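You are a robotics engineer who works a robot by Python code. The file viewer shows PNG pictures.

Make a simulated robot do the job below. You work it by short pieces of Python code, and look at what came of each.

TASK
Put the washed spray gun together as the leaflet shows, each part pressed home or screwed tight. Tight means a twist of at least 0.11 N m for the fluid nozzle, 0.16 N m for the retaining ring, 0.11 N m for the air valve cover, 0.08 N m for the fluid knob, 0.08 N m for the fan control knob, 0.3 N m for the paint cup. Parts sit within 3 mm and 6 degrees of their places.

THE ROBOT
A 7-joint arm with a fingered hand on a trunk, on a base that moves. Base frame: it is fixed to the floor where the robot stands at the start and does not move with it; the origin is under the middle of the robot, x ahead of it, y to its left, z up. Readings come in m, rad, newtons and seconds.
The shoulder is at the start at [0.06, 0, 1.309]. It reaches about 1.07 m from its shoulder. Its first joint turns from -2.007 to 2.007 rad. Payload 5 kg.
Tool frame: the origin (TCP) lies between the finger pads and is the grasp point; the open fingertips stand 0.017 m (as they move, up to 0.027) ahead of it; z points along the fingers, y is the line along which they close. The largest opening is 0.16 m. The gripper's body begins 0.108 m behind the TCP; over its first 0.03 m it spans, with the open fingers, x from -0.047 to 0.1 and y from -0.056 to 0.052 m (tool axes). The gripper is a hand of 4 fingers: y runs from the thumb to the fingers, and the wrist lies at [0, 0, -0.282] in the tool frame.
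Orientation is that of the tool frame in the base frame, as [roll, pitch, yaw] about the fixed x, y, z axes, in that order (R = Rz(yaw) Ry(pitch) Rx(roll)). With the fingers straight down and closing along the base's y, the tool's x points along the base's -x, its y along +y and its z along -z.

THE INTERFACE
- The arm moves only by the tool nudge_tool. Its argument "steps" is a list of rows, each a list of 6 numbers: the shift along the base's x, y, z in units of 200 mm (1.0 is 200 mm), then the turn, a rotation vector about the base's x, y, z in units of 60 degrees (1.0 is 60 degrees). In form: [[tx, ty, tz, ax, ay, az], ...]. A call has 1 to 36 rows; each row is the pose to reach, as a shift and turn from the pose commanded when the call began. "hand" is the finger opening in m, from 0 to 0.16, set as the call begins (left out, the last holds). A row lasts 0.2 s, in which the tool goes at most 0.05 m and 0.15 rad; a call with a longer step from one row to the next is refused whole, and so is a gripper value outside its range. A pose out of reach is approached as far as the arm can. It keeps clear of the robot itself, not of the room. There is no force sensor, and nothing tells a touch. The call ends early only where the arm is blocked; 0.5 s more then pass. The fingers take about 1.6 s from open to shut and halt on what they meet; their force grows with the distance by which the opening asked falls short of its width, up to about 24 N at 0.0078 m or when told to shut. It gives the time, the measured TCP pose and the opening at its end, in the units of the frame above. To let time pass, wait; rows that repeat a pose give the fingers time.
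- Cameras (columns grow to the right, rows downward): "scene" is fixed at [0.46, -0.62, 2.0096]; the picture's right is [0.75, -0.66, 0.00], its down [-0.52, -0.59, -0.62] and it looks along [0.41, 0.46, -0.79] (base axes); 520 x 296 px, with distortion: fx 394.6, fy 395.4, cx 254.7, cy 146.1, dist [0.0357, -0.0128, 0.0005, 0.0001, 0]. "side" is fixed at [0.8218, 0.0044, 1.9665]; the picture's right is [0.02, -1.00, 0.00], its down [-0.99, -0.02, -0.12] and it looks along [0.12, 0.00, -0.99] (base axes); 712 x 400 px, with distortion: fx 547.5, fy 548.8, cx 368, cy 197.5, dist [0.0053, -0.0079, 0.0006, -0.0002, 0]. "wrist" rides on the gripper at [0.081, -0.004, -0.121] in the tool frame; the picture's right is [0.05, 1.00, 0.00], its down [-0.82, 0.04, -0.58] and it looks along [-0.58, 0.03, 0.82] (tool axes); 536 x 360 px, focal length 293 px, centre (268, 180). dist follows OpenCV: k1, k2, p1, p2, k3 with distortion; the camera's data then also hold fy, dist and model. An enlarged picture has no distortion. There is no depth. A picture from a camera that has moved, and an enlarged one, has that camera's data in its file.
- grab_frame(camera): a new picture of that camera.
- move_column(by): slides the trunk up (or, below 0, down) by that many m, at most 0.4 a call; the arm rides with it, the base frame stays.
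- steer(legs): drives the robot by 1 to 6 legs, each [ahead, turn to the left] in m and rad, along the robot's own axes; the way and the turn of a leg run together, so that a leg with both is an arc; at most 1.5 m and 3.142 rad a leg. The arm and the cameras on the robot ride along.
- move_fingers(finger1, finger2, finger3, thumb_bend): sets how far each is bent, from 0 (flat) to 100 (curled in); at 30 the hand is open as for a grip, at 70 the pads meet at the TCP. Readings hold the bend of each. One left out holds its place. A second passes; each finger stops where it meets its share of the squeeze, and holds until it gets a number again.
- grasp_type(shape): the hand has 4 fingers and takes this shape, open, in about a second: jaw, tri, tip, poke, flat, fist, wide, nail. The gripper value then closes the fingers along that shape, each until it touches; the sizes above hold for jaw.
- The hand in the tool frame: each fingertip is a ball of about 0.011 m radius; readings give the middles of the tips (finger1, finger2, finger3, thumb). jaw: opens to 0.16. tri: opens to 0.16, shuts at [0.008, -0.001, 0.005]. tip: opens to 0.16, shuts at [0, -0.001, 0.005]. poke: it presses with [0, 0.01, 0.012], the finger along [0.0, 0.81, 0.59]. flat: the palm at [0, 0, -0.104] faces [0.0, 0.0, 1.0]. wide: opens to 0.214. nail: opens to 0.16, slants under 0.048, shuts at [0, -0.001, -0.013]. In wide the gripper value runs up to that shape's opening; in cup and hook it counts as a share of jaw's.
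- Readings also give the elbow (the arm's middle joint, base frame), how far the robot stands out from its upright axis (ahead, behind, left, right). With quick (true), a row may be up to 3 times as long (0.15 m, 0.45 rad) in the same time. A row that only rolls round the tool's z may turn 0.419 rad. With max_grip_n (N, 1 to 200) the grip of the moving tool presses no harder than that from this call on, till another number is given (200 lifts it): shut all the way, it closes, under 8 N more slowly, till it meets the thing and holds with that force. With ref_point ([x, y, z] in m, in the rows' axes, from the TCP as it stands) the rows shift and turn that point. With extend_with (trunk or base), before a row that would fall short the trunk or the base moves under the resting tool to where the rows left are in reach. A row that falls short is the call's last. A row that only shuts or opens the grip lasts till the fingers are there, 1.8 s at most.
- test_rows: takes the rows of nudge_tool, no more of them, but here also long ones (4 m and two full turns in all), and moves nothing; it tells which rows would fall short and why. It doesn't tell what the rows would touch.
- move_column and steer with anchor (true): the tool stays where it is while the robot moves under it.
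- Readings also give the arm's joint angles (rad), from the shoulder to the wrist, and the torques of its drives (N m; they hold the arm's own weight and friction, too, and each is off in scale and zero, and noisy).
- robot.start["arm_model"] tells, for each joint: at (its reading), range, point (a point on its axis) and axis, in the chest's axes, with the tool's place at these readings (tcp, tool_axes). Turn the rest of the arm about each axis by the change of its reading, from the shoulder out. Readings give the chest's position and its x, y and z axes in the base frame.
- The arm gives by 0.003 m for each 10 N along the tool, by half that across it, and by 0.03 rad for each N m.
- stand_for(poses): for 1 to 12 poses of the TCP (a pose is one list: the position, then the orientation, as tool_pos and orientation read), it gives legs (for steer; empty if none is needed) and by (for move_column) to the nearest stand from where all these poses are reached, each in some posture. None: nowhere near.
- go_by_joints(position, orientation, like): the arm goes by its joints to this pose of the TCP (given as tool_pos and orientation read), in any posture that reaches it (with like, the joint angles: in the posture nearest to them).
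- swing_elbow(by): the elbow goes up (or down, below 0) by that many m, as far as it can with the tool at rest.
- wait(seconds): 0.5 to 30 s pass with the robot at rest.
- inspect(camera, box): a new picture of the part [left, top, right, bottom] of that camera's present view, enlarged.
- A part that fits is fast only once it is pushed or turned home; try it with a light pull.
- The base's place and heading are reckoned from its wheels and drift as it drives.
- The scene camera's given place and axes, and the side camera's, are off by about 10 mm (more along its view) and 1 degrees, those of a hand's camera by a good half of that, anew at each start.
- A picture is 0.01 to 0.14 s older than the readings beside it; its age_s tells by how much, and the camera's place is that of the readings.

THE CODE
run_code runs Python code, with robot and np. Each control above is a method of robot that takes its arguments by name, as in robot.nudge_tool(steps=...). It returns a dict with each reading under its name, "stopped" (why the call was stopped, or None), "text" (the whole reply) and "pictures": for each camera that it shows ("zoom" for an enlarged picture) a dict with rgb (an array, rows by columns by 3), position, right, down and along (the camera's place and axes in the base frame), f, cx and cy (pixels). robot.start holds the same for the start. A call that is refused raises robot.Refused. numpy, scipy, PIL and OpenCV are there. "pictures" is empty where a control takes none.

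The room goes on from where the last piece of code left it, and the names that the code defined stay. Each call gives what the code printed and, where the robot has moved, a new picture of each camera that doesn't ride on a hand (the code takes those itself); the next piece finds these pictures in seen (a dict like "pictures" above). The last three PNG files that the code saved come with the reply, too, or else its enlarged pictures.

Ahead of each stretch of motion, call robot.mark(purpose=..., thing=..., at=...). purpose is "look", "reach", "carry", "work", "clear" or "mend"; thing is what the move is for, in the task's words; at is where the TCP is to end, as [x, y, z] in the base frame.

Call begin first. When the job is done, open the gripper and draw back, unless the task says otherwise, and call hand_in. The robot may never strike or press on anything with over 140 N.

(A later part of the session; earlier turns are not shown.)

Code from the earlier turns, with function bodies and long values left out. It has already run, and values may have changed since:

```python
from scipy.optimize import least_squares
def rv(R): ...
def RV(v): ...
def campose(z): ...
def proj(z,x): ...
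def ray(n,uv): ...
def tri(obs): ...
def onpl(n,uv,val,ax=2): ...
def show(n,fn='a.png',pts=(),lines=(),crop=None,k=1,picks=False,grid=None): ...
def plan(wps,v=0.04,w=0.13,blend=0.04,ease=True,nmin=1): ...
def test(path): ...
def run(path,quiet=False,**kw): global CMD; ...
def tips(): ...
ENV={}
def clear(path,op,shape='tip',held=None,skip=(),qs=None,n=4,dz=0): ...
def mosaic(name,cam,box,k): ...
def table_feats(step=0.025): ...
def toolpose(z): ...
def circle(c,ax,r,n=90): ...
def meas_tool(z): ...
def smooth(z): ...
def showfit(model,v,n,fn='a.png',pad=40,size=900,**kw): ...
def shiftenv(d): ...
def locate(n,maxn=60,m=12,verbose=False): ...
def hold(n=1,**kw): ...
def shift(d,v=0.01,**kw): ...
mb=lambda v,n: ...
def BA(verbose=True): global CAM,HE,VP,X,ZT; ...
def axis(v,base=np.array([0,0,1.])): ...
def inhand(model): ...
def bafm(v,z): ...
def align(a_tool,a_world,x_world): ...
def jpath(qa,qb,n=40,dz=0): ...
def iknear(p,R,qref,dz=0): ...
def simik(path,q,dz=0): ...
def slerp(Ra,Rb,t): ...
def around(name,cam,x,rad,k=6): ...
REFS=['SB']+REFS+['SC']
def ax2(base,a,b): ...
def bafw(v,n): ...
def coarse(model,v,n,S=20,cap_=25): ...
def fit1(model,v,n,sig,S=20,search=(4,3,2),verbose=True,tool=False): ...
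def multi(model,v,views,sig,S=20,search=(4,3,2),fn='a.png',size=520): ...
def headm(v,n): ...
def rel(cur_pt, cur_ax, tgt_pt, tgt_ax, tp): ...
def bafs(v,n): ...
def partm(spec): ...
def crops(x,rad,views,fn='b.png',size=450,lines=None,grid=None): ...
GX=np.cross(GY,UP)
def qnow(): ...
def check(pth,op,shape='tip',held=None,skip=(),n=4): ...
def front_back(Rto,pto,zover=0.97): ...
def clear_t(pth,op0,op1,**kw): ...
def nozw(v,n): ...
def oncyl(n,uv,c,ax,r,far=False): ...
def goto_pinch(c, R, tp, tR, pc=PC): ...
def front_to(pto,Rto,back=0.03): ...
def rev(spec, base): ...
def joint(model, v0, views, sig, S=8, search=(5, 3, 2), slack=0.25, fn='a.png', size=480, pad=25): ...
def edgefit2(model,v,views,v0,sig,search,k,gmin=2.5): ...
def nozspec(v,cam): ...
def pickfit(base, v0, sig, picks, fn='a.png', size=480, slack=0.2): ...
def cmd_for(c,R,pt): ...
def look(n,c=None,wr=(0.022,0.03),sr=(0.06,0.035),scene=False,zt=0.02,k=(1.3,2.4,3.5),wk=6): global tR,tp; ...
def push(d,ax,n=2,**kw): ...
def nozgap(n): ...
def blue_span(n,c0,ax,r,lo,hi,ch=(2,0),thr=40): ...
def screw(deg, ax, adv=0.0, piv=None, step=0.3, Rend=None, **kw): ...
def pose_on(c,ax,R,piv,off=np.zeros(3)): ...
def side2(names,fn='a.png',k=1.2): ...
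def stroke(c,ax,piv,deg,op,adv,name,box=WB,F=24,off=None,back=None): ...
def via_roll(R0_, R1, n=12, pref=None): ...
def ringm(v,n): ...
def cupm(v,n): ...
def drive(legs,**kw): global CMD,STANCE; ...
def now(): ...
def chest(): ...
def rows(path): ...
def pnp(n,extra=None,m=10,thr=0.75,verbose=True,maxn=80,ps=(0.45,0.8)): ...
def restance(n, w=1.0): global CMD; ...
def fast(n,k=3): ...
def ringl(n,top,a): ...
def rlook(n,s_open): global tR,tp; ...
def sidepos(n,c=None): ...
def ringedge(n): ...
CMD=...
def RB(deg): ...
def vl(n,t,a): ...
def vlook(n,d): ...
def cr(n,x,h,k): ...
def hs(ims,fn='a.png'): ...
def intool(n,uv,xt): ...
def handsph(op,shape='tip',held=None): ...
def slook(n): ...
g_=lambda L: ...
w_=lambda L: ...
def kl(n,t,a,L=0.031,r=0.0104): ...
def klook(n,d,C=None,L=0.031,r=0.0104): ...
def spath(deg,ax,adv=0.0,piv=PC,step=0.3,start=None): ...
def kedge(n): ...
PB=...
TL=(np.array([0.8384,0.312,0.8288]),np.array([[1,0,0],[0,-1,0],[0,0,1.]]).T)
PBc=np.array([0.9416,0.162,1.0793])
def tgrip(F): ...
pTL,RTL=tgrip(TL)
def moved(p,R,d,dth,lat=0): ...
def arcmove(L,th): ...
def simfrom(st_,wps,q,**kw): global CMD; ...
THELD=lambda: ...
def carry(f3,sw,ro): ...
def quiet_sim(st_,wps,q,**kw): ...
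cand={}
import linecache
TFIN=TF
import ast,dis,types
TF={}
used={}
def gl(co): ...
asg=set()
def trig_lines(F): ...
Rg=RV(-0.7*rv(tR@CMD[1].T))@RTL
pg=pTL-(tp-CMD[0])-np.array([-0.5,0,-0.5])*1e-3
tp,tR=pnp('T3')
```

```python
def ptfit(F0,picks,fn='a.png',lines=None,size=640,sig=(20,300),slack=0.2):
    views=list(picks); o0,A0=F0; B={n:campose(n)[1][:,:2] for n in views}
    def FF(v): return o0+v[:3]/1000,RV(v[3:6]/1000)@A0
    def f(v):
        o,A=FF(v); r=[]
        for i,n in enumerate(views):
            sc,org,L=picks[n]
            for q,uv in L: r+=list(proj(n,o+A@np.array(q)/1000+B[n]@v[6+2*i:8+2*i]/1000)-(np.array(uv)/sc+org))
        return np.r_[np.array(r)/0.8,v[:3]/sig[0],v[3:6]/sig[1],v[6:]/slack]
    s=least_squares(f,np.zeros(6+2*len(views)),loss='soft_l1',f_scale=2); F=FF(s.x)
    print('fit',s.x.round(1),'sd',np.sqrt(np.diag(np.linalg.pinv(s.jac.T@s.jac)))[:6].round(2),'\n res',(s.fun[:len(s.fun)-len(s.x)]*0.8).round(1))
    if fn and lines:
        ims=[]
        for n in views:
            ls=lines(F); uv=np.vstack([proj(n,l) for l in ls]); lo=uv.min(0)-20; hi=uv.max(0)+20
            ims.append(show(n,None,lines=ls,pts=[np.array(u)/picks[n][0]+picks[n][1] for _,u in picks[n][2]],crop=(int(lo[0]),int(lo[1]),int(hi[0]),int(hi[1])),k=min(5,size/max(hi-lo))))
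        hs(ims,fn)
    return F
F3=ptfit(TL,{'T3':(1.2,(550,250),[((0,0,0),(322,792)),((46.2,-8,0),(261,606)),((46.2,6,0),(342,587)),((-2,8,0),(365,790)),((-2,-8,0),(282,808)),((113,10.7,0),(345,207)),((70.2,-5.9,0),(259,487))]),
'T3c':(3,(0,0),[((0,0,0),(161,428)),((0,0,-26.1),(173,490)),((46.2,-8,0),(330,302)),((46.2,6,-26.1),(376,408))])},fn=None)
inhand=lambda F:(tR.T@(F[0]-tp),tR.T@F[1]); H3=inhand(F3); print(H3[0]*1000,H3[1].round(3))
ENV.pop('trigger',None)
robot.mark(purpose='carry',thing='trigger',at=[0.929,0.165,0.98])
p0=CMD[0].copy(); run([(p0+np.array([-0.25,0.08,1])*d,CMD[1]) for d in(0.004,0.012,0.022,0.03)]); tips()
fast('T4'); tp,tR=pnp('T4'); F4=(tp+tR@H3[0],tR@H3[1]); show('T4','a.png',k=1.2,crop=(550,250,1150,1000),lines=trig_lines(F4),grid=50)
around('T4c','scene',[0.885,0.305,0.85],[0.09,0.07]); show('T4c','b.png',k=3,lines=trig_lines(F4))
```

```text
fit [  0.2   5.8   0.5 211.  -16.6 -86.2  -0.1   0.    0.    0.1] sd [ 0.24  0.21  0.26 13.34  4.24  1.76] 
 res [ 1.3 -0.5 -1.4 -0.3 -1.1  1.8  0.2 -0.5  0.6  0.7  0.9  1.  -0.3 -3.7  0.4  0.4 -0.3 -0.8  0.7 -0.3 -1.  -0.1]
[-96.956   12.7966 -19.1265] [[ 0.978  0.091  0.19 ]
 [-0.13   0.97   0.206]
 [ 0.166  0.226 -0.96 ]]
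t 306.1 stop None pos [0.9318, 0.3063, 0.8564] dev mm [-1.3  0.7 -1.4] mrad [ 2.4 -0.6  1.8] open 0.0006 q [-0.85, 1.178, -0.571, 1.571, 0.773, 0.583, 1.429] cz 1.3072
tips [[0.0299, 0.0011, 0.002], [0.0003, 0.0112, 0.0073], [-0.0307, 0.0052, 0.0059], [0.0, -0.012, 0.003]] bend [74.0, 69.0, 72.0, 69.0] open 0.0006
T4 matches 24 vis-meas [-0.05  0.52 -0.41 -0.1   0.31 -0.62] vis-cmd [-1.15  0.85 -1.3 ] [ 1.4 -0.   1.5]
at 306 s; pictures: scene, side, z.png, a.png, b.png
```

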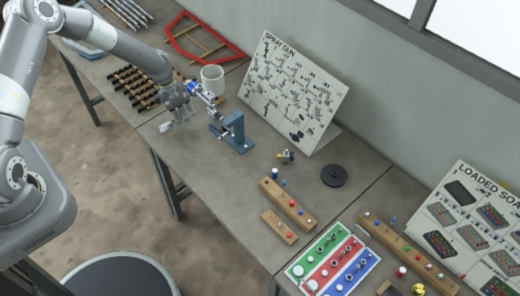

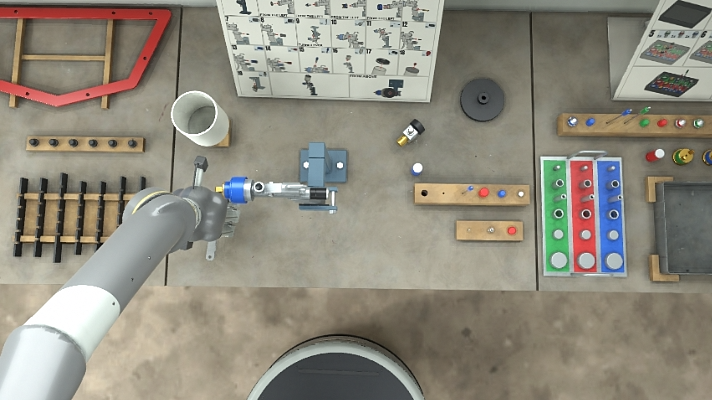

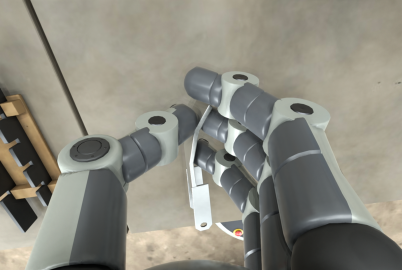

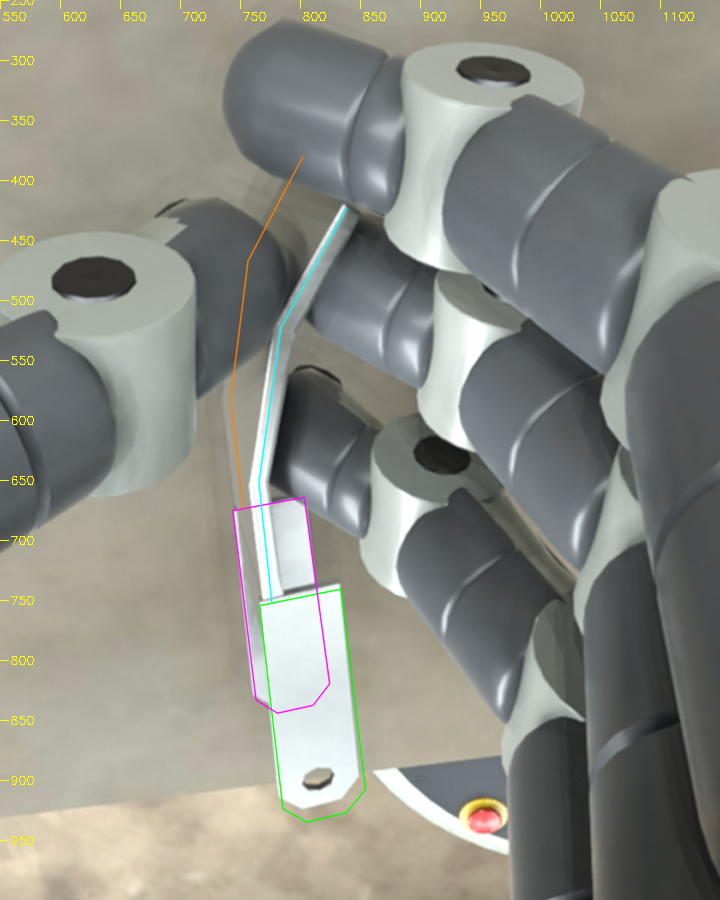

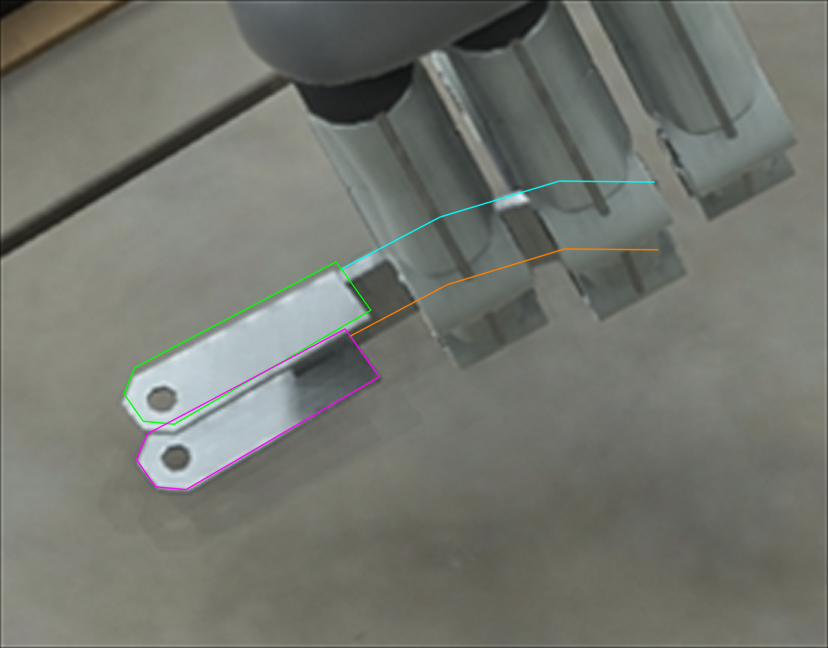

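```python
def tool_for(F,H): R=F[1]@H[1].T; return F[0]-R@H[0],R
H4=(H3[0]+[0.0005,0,0.003],RV([0,0.03,0])@H3[1])
pTF,RTF=tool_for(TFIN,H4); print(pTF,RTF.round(2))
held=lambda H:[np.r_[H[0]+H[1]@np.array([s,n_,u]),r] for s,n_,r in((0,0,0.008),(0.02,0,0.008),(0.04,0,0.008),(0.07,-0.006,0.003),(0.11,0.009,0.003)) for u in(-0.002,-0.027)]
f3,roll=via_roll(CMD[1],RTF,pref=-3); print(roll); ps=pTF+[-0.045,0.010,-0.054]
for nm,sw,ro in(('swingfirst',(0.3,0.85,1),(0.0,0.3,0.9)),('mid',(0.2,0.65,1),(0.08,0.45,0.92)),('rollfirst',(0.1,0.45,0.95),(0.15,0.6,0.95))):
    wps=[(np.array([0.885,0.31,0.925]),f3(sw[0],ro[0])),(np.array([0.83,0.28,0.945]),f3(sw[1],ro[1])),(np.array([0.85,0.20,0.93]),f3(sw[2],ro[2])),(ps,RTF)]
    pa,qa,o=quiet_sim(CMD,wps,qnow(),v=0.035,w=0.135,blend=0.02); print(nm,o,test(pa)[:200],clear(pa,0.003,'jaw',held=held(H4),qs=qa,n=4)); cand[nm]=pa
    print('    ',quiet_sim(pa[-1],[(pTF+[0,0.01,-0.054],RTF),(pTF,RTF)],qa[-1],v=0.02)[2])
p4,q4,_=quiet_sim((pTF+[0,0.01,-0.054],RTF),[(pTF+[0,0.008,-0.012],RTF),(pTF+[0,0,-0.006],RTF),(pTF,RTF)],qa[-1],v=0.008); print(clear(p4,0.003,'jaw',n=7))
```

```text
[0.9298 0.1625 0.9807] [[-0.16 -0.21  0.96]
 [ 0.1   0.97  0.23]
 [-0.98  0.13 -0.14]]
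-3.4028033391282957
swingfirst 31 ik 0.0001 minmargin [1.01 1.08 2.04 0.22 1.56 0.7  1.3 ] qend [-0.93  1.62 -0.53  2.18  1.22 -2.08  0.06] every row is in reach [('aircap_in', 'cam', 1, 20), ('table', 'held', 0, 28), ('head', 'held', 30, 29), ('barrel', 'held', 30, 30)]
     7 ik 0.0001 minmargin [1.03 1.09 1.91 0.36 1.67 0.8  2.96] qend [-0.91  1.51 -0.66  2.21  1.03 -1.98  0.03]
mid 29 ik 0.0001 minmargin [0.82 0.98 1.95 0.17 1.54 0.89 1.63] qend [-1.1   1.73 -0.61  2.18  1.25 -1.93  0.14] every row is in reach [('aircap_in', 'body', 0, 20), ('head', 'held', 28, 29), ('barrel', 'held', 28, 30), ('ring_in', 'body', 0, 30)]
     7 ik 0.0001 minmargin [0.86 0.98 1.81 0.36 1.63 0.95 2.85] qend [-1.06  1.64 -0.75  2.21  1.07 -1.87  0.15]
rollfirst 29 ik 0.0 minmargin [0.62 0.83 1.88 0.18 1.59 1.14 1.63] qend [-1.29  1.87 -0.69  2.18  1.27 -1.73  0.22] every row is in reach [('aircap_in', 'body', 1, 19), ('table', 'held', 0, 29), ('ring_in', 'body', 1, 29), ('head', 'held', 28, 29)]
     7 ik 0.0001 minmargin [0.68 0.83 1.72 0.36 1.61 1.15 2.72] qend [-1.23  1.81 -0.85  2.21  1.1  -1.7   0.28]
[('handle2', 'thumb', 8, 0), ('clamp', 'thumb', 7, 2), ('handle', 'thumb', 7, 9), ('lowb', 'f3', 8, 23), ('head', 'f3', 8, 27), ('barrel', 'f3', 8, 28), ('ring_in', 'f3', 8, 31)]
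at 306 s; pictures: scene, side
```

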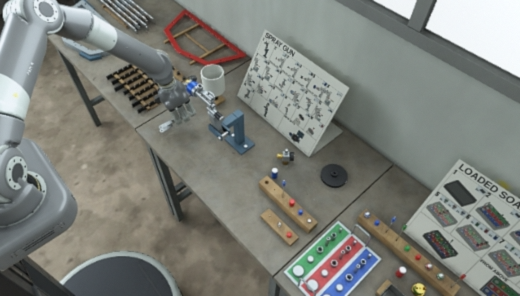

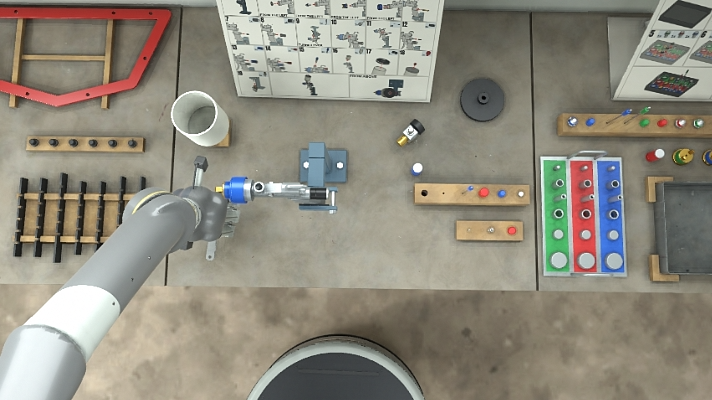

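```python
run(cand['mid']); tips()
fast('T5'); tp,tR=pnp('T5'); F5=(tp+tR@H4[0],tR@H4[1])
show('T5','a.png',k=1.2,crop=(550,350,1150,1080),lines=trig_lines(F5)+[circle(PB,GX,0.0043)],grid=50)
around('T5c','scene',[0.915,0.165,1.0],[0.1,0.1]); show('T5c','b.png',k=2.2,lines=trig_lines(F5))
around('T5s','side',[0.905,0.165,1.02],[0.05,0.06]); show('T5s','c.png',k=2.2,lines=trig_lines(F5))
```

```text
t 312.4 stop None pos [0.8843, 0.1701, 0.9248] dev mm [-0.7  0.7 -1.9] mrad [-3.3 -0.1 -2.5] open 0.0004 q [-1.093, 1.721, -0.602, 2.173, 1.251, -1.93, 0.119] cz 1.3075
tips [[0.0299, 0.0011, 0.002], [-0.0008, 0.011, 0.0062], [-0.0307, 0.0052, 0.0059], [0.0, -0.012, 0.003]] bend [74.0, 70.0, 72.0, 69.0] open 0.0004
T5 matches 0 vis-meas [0. 0. 0. 0. 0. 0.] vis-cmd [-1.33  0.49 -2.74] [-3.2  1.  -1.2]
at 312 s; pictures: scene, side, a.png, b.png, c.png
```

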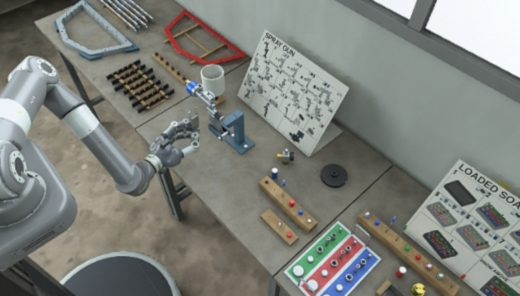

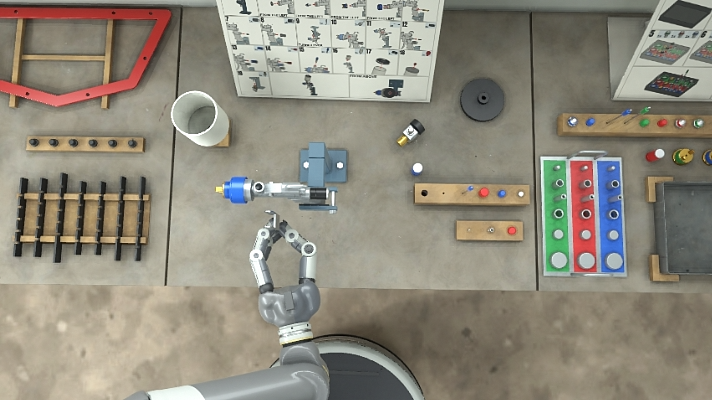

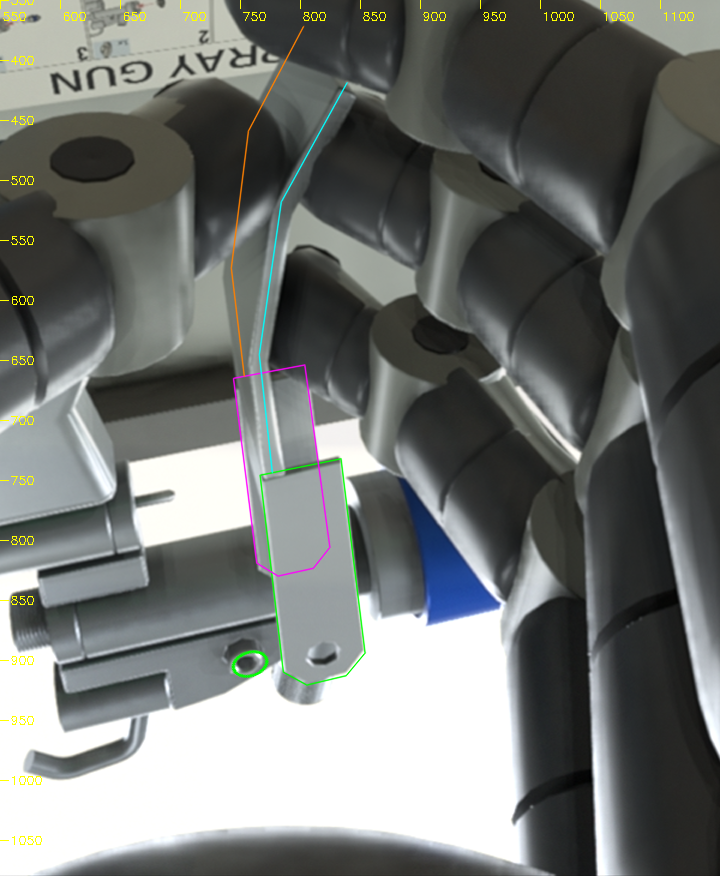

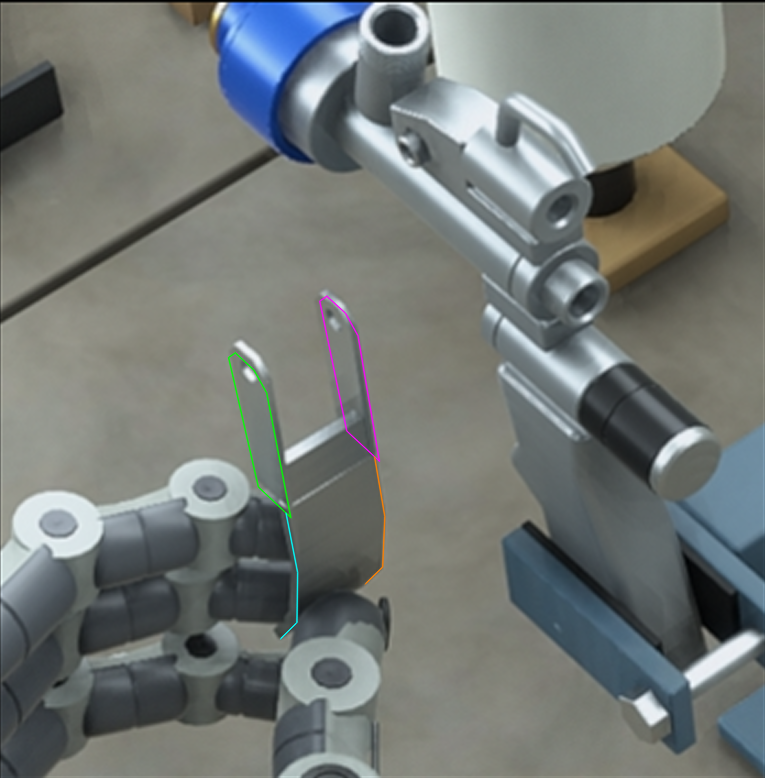

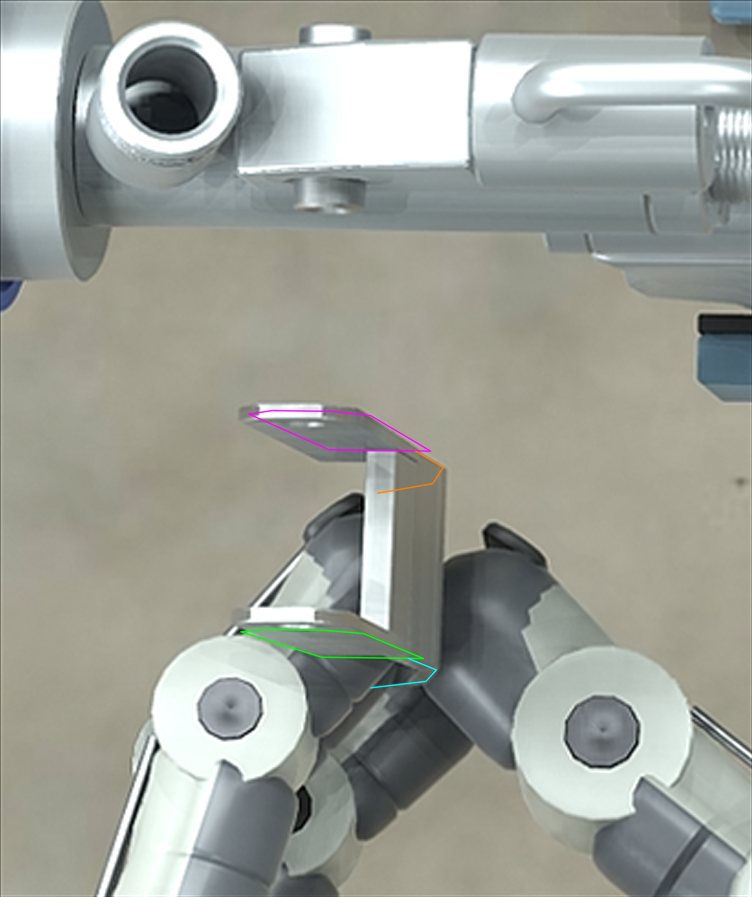

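```python
tp,tR=pnp('T5',extra=[(PB,np.array((247,662))/1.2+(550,350))],ps=(1.0,1.5))
F5=ptfit((tp+tR@H4[0],tR@H4[1]),{'T5':(1.2,(550,350),[((0,0,0),(323,654)),((46.2,6,0),(341,460)),((46.2,-8,0),(262,476)),((-2,8,0),(365,655)),((-2,-8,0),(284,671)),((113,10.7,0),(347,91))]),
'T5s':(2.2,(0,0),[((-7,0,-1),(281,614)),((-7,0,-27.4),(289,411)),((46.2,6,-26.4),(325,461))]),
'T5c':(2.2,(0,0),[((0,0,0),(250,373)),((0,0,-26.4),(334,322)),((46.2,-8,-28.5),(378,455))])},lines=trig_lines,slack=0.3)
TFIN=(PBc-GX*0.0142,TFIN[1]); H5=inhand(F5); print(H5[0]*1000,H4[0]*1000); print('rot to final',rv(TFIN[1]@F5[1].T)*1000,'hole',(F5[0]-TFIN[0])*1000)
for nm,uv in(('stem tip',(173,495)),('body front',(131,500)),('handle top front',(113,492)),('handle notch',(72,410)),('handle bump',(83,380))): print(nm,onpl('T5',np.array(uv)/1.2+(550,350),0.9416 if 'handle' not in nm else 0.931,0).round(4))
```

```text
T5 matches 1 vis-meas [-0.48  0.64  0.37 -0.23 -0.21  0.06] vis-cmd [-1.81  1.13 -2.37] [-3.4  0.8 -1.2]
fit [ 1.4  0.4  1.3 -2.1  6.7  0.5 -0.   0.1 -0.2  0.   0.1  0.2] sd [ 0.2   0.24  0.33  1.76  3.35 10.17] 
 res [ 0.9  0.2  0.1  0.8 -0.9  1.1 -0.  -2.6  0.  -0.   0.  -0.6  1.2 -0.   1.   0.3 -3.  -0.3 -0.5 -0.2 -0.4 -0.6  0.4  0. ]
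[-97.9587  13.0103 -14.8576] [-96.456   12.7966 -16.1265]
rot to final [ 5.5146 -7.4988  0.662 ] hole [-45.513   11.8239 -55.0384]
stem tip [0.9416 0.1506 1.0301]
body front [0.9416 0.1407 1.0291]
handle top front [0.931  0.1377 1.0167]
handle notch [0.931  0.1327 0.9927]
handle bump [0.931  0.1361 0.9857]
at 312 s; pictures: a.png
```

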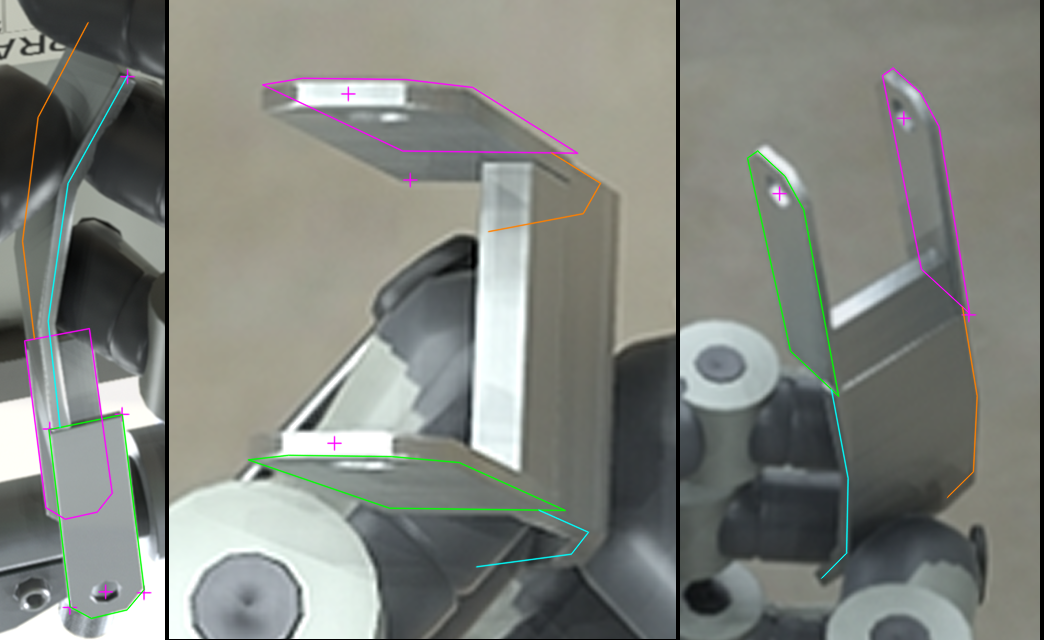

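```python
def intool2(n,uv,xt,t_p,t_R):
    o,d=ray(n,np.array(uv,float)); ot=t_R.T@(o-t_p); dt=t_R.T@d; return ot+dt*(xt-ot[0])/dt[0]
J={}
for nm,uv,xt in(('thj',(603,731),-0.0135),('thj edge',(603,645),-0.0135),('thj edge2',(692,731),-0.0135),('ball back',(545,575),0),('nail',(545,560),0),('ball front',(490,548),0),('f3j',(230,708),-0.0415)):
    J[nm]=intool2('T5s',np.array(uv)/2.2,xt,tp,tR); print(nm,(J[nm]*1000).round(1))
print('wrist view',(intool('T5',np.array((92,158))/1.2+(550,350),0.0135)*1000).round(1))
pTF,RTF=tool_for(TFIN,H5); print(pTF)
for nm in('thj','thj edge','thj edge2','ball back','nail'): print(nm,(pTF+RTF@J[nm]).round(4),(pTF+RTF@(J[nm]*[-1,1,1])).round(4))
print('ball',pTF+RTF@[0,-0.012,0.003])
for nm,a,b in(('clamp near top front',(698,363),(503,541)),('clamp near top front inner',(698,335),(519,529))):
    print(nm,tri([('T5s',np.array(a)/2.2),('T5c',np.array(b)/2.2)]))
print(onpl('T5s',np.array((625,268))/2.2,1.02,2),onpl('T5s',np.array((640,300))/2.2,0.986,2))
```

```text
thj [-13.5 -24.2 -17.3]
thj edge [-13.5 -26.3  -4.9]
thj edge2 [-13.5 -36.5 -19.7]
ball back [  0.  -20.   10.1]
nail [  0.  -20.4  12.3]
ball front [  0.  -12.9  15.6]
f3j [-41.5  25.5 -10.7]
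wrist view [ 13.5 -24.1 -18.2]
[0.9293 0.1624 0.9794]
thj [0.9198 0.1337 0.9917] [0.9156 0.1363 0.9652]
thj edge [0.9322 0.1344 0.9899] [0.9281 0.1371 0.9633]
thj edge2 [0.9202 0.1211 0.9904] [0.916  0.1238 0.9639]
ball back [0.9433 0.1453 0.9755] [0.9433 0.1453 0.9755]
nail [0.9455 0.1454 0.9751] [0.9455 0.1454 0.9751]
ball [0.9347 0.1514 0.9774]
clamp near top front (array([0.9232, 0.1301, 0.9643]), array([0.58, 1.12]))
clamp near top front inner (array([0.9274, 0.1299, 0.9659]), array([0.14, 0.26]))
[0.9303 0.1329 1.02  ] [0.93   0.1353 0.986 ]
at 312 s; pictures: none, as the robot has not moved
```

```python
def Tgoal(dy,dz,ax=0.028,ay=0.024,dx=0.0):
    Q=RV([ax,ay,0]); ctr=PBc+[dx,dy,dz]; A=Q@TFIN[1]; return ctr+A@np.array([0,0,0.0142]),A
def tcmd(F,H): 
    p,R=tool_for(F,H); return p-(tp-CMD[0]),(tR@CMD[1].T).T@R
g=tool_for(Tgoal(0,0),H5); print(g[0],g[0]+g[1]@J['thj'],g[0]+g[1]@(J['thj']*[-1,1,1]))
w1=tcmd(Tgoal(0.009,-0.052,dx=-0.02),H5); w2=tcmd(Tgoal(0.009,-0.050),H5); w3=tcmd(Tgoal(0.009,-0.032),H5)
pth=plan([w1,w2,w3],v=0.012,w=0.05,blend=0.003); check(pth,0.003,'jaw',held=held(H5),n=6)
run(pth); tips()
def tlook(n,G):
    global tp,tR
    mosaic(n,'wrist',[170,130,370,360],6); tp,tR=toolpose(n)
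    ls=trig_lines(G)
    show(n,'a.png',k=0.9,crop=(100,500,1000,1380),lines=ls+[circle(PB,GX,0.0043)],grid=100)
    around(n+'c','scene',[0.935,0.16,1.03],[0.08,0.08]); show(n+'c','b.png',k=2.6,lines=ls)
    around(n+'s','side',[0.935,0.155,1.05],[0.045,0.04]); show(n+'s','c.png',k=2.8,lines=ls)
tlook('T6',Tgoal(0.009,-0.032))
```

```text
[0.9269 0.1652 0.9798] [0.9177 0.1361 0.9915] [0.9129 0.1395 0.9652]
7 every row is in reach ik 0.0 minmargin [0.87 0.99 1.87 0.4  1.63 0.93 2.87] qend [-1.04  1.66 -0.7   2.15  1.09 -1.85  0.13]
   [('barrel', 'held', 6, -3), ('clamp', 'thumb', 4, 8), ('cupport', 'held', 6, 9), ('ring_in', 'held', 6, 18), ('head', 'held', 6, 18), ('lowb', 'held', 2, 19)]
t 314.2 stop None pos [0.9265, 0.1706, 0.9493] dev mm [-2.3  0.8 -0.8] mrad [-3.  -2.8 -2.2] open 0.0003 q [-1.052, 1.663, -0.695, 2.145, 1.098, -1.848, 0.119] cz 1.3075
tips [[0.0299, 0.0011, 0.002], [-0.0008, 0.011, 0.0062], [-0.0307, 0.0052, 0.0059], [0.0, -0.012, 0.003]] bend [74.0, 70.0, 72.0, 69.0] open 0.0003
at 314 s; pictures: scene, side, a.png, b.png, c.png
```

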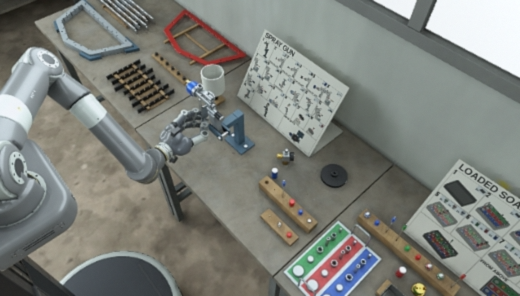

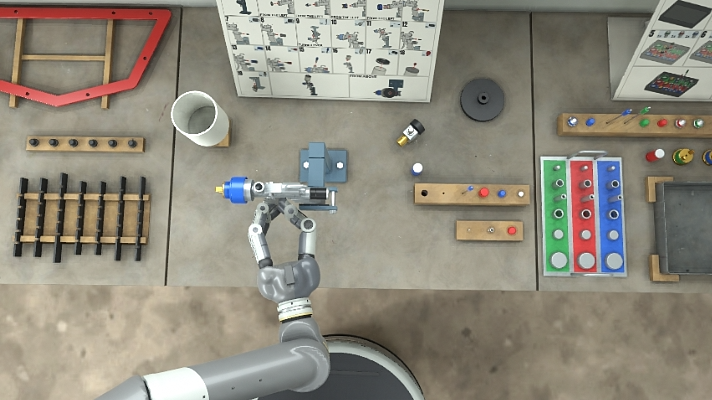

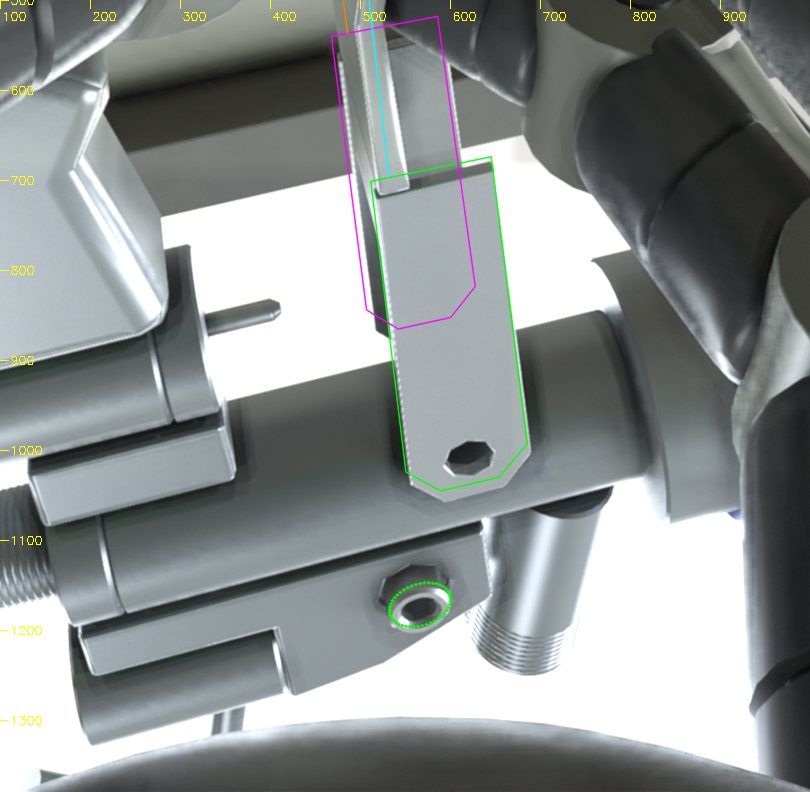

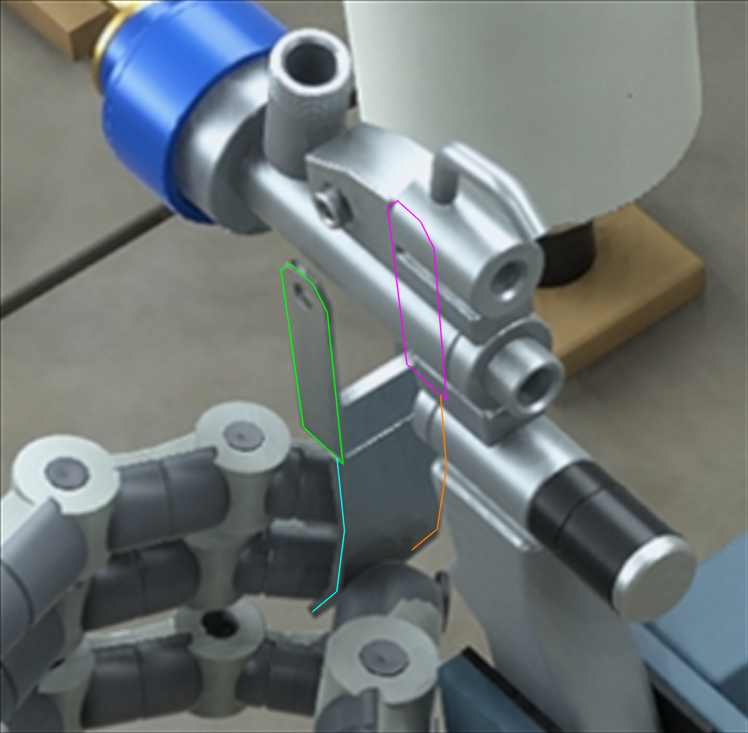

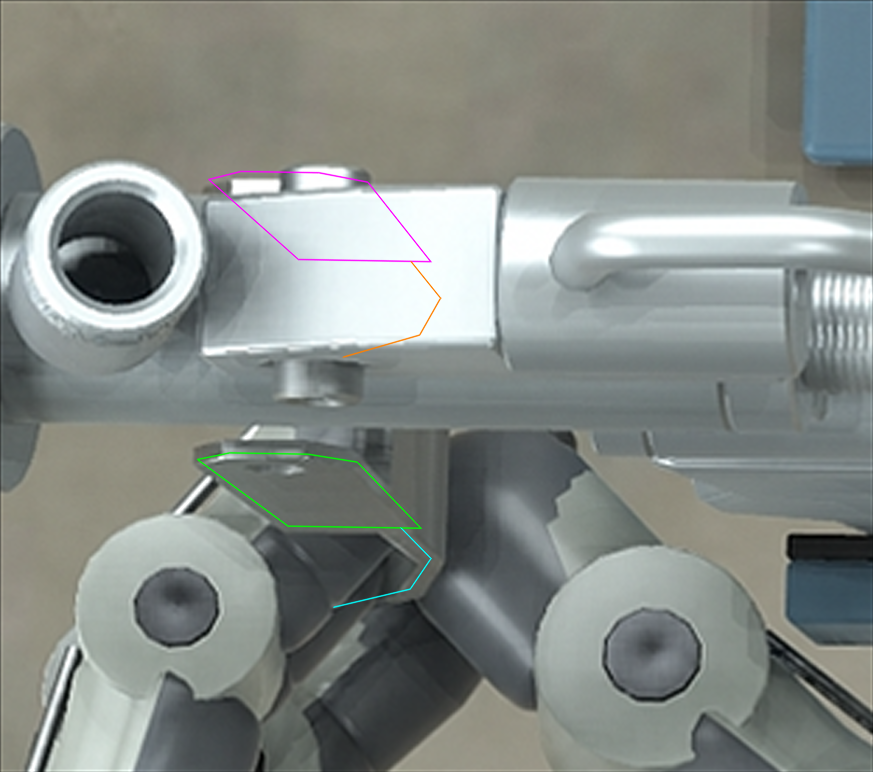

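```python
pc0,Rc0=CMD[0].copy(),CMD[1].copy()
def tat(dy,dz): return (pc0+np.array([0.0005,dy-0.009,dz+0.032-0.001]),Rc0)
run([tat(*a) for a in((0.009,-0.027),(0.009,-0.020),(0.0075,-0.013),(0.005,-0.008),(0.003,-0.005))]); tips()
tlook('T7',Tgoal(0.003,-0.005))
```

```text
t 315.4 stop None pos [0.9264, 0.1669, 0.9731] dev mm [-2.9  3.1 -3. ] mrad [-1.   0.7 -0.1] open 0.0009 q [-1.059, 1.623, -0.73, 2.203, 1.066, -1.862, 0.15] cz 1.3075
tips [[0.0299, 0.0011, 0.002], [-0.0008, 0.011, 0.0062], [-0.0307, 0.0052, 0.0059], [0.0, -0.012, 0.003]] bend [74.0, 70.0, 72.0, 69.0] open 0.0009
at 315 s; pictures: scene, side, a.png, b.png, c.png
```

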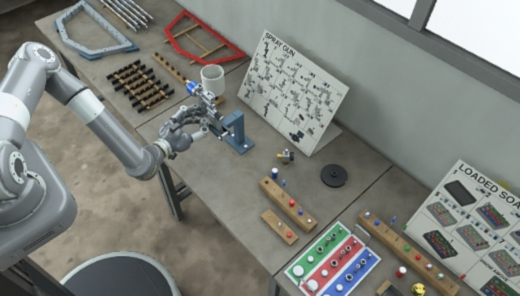

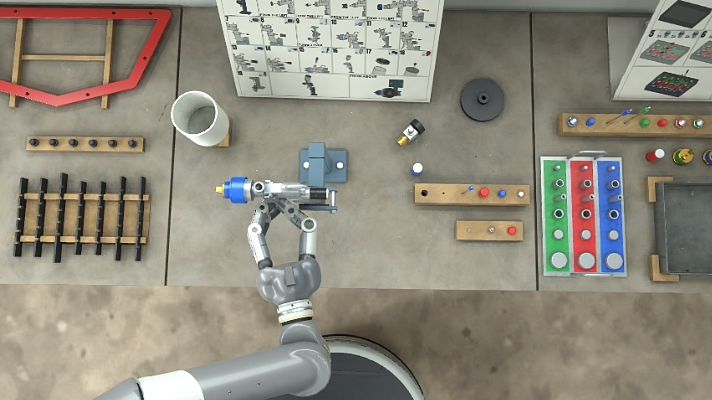

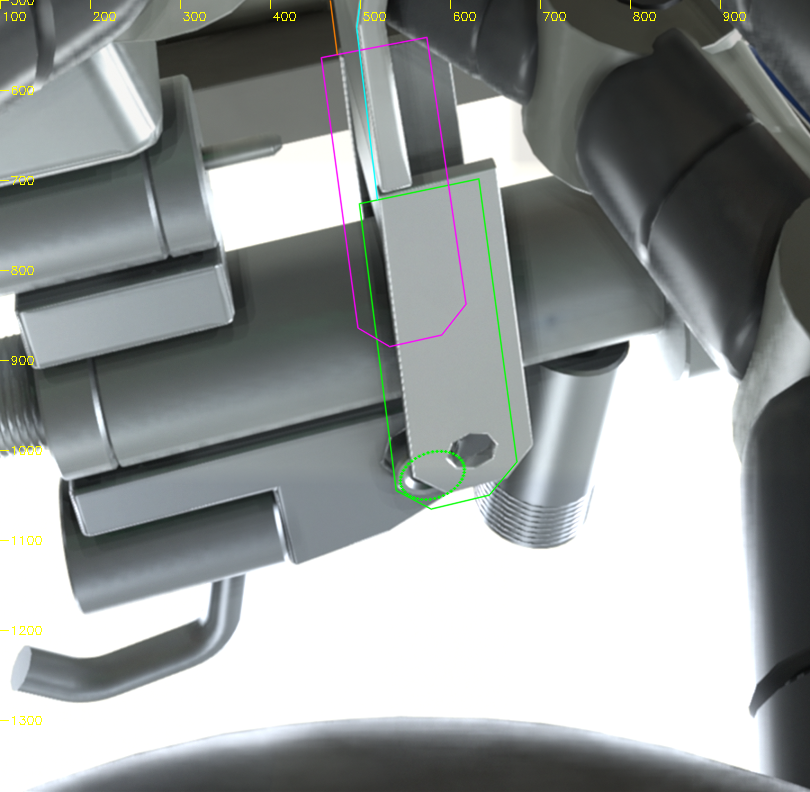

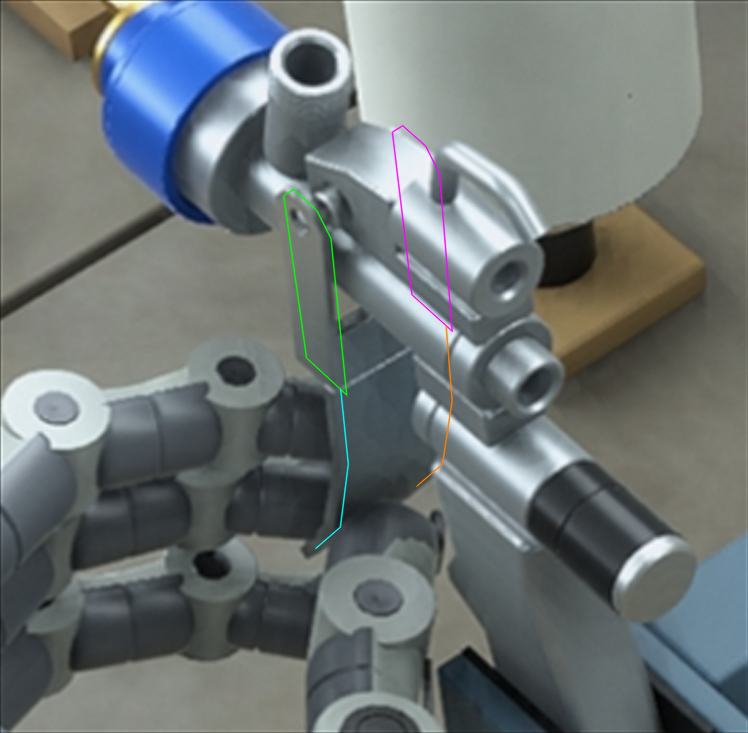

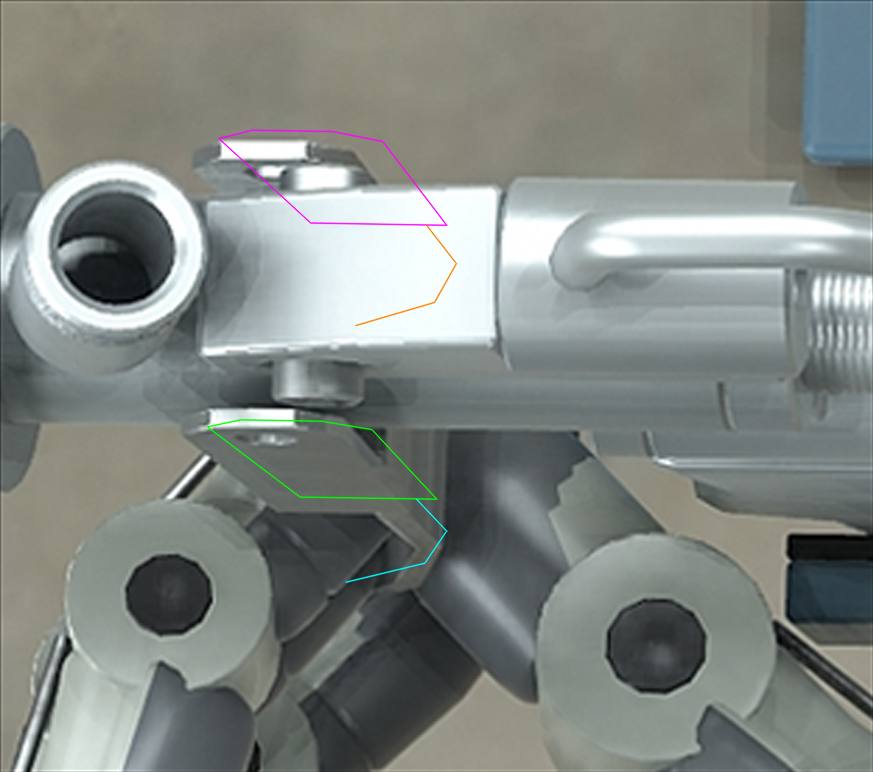

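```python
G7=Tgoal(0.003,-0.005)
F7=ptfit(G7,{'T7':(0.9,(100,500),[((0,0,0),(473,451)),((46.2,6,0),(495,169)),((46.2,-8,0),(377,192)),((-2,8,0),(533,447))]),
'T7s':(2.8,(0,0),[((-7,0,-1),(252,416)),((-7,0,-27.4),(264,150)),((46.2,6,0),(283,513))]),
'T7c':(2.6,(0,0),[((0,0,0),(297,219)),((46.2,6,0),(296,364))])},lines=trig_lines,slack=0.3,sig=(20,20))
ctr=F7[0]-F7[1]@[0,0,0.0142]; print('hole off',(ctr-PBc)*1000,'rot',rv(F7[1]@TFIN[1].T)*1000)
```

```text
fit [ -0.2   2.7  -1.7 -10.   20.9  13.9  -0.3  -0.1  -0.1   0.2  -0.2  -0. ] sd [0.24 0.24 0.38 2.18 2.77 7.42] 
 res [-0.3 -0.1  1.  -1.1 -1.7  1.   1.1  0.3  1.4 -0.3 -0.  -0.2 -1.1  0.1  0.9  1.5 -0.1 -1.3]
hole off [-0.2263  5.8927 -7.0418] rot [17.8003 45.0556 13.4824]
at 315 s; pictures: a.png
```

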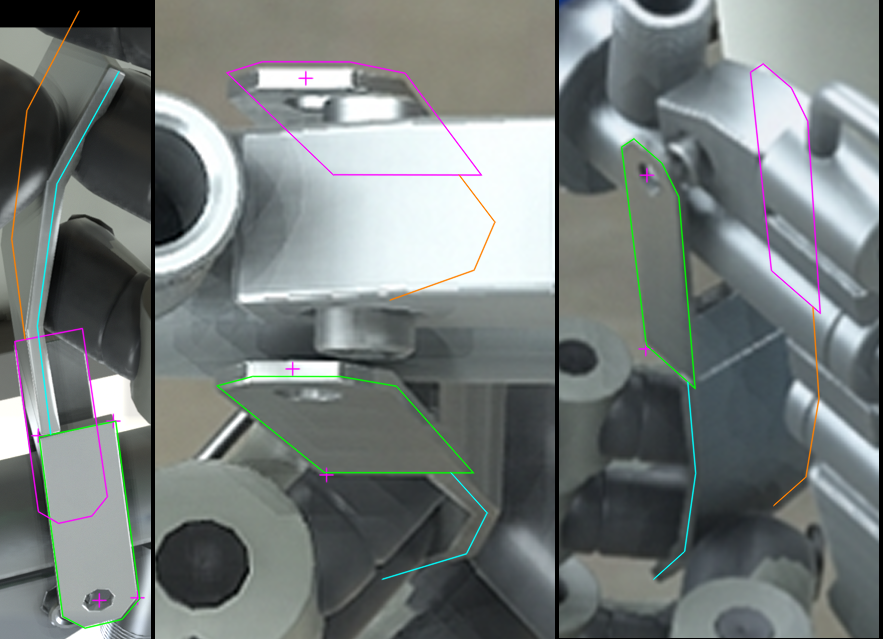

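```python
Q=RV(np.array([4,-16,-6])*1e-3); pa_=CMD[0]+(ctr+Q@(tp-ctr)-tp); Ra_=Q@CMD[1]
run([(pa_+np.array(d)*1e-3,Ra_) for d in((0.2,-3,1.5),(0.2,-5.7,3),(0.2,-5.9,4.5),(0.2,-5.9,6),(0.2,-5.9,7))]); tips()
tlook('T8',Tgoal(0.0,0.0,0.022,0.029))
```

```text
t 316.7 stop None pos [0.9273, 0.1633, 0.9799] dev mm [-3.8  4.9 -3. ] mrad [ 2.5  4.7 -2.6] open 0.0 q [-1.054, 1.623, -0.735, 2.208, 1.079, -1.876, 0.169] cz 1.3075
tips [[0.0299, 0.0011, 0.002], [-0.0008, 0.011, 0.0062], [-0.0307, 0.0052, 0.0059], [0.0003, -0.0111, 0.0039]] bend [74.0, 70.0, 72.0, 70.0] open 0.0
at 317 s; pictures: scene, side, a.png, b.png, c.png
```

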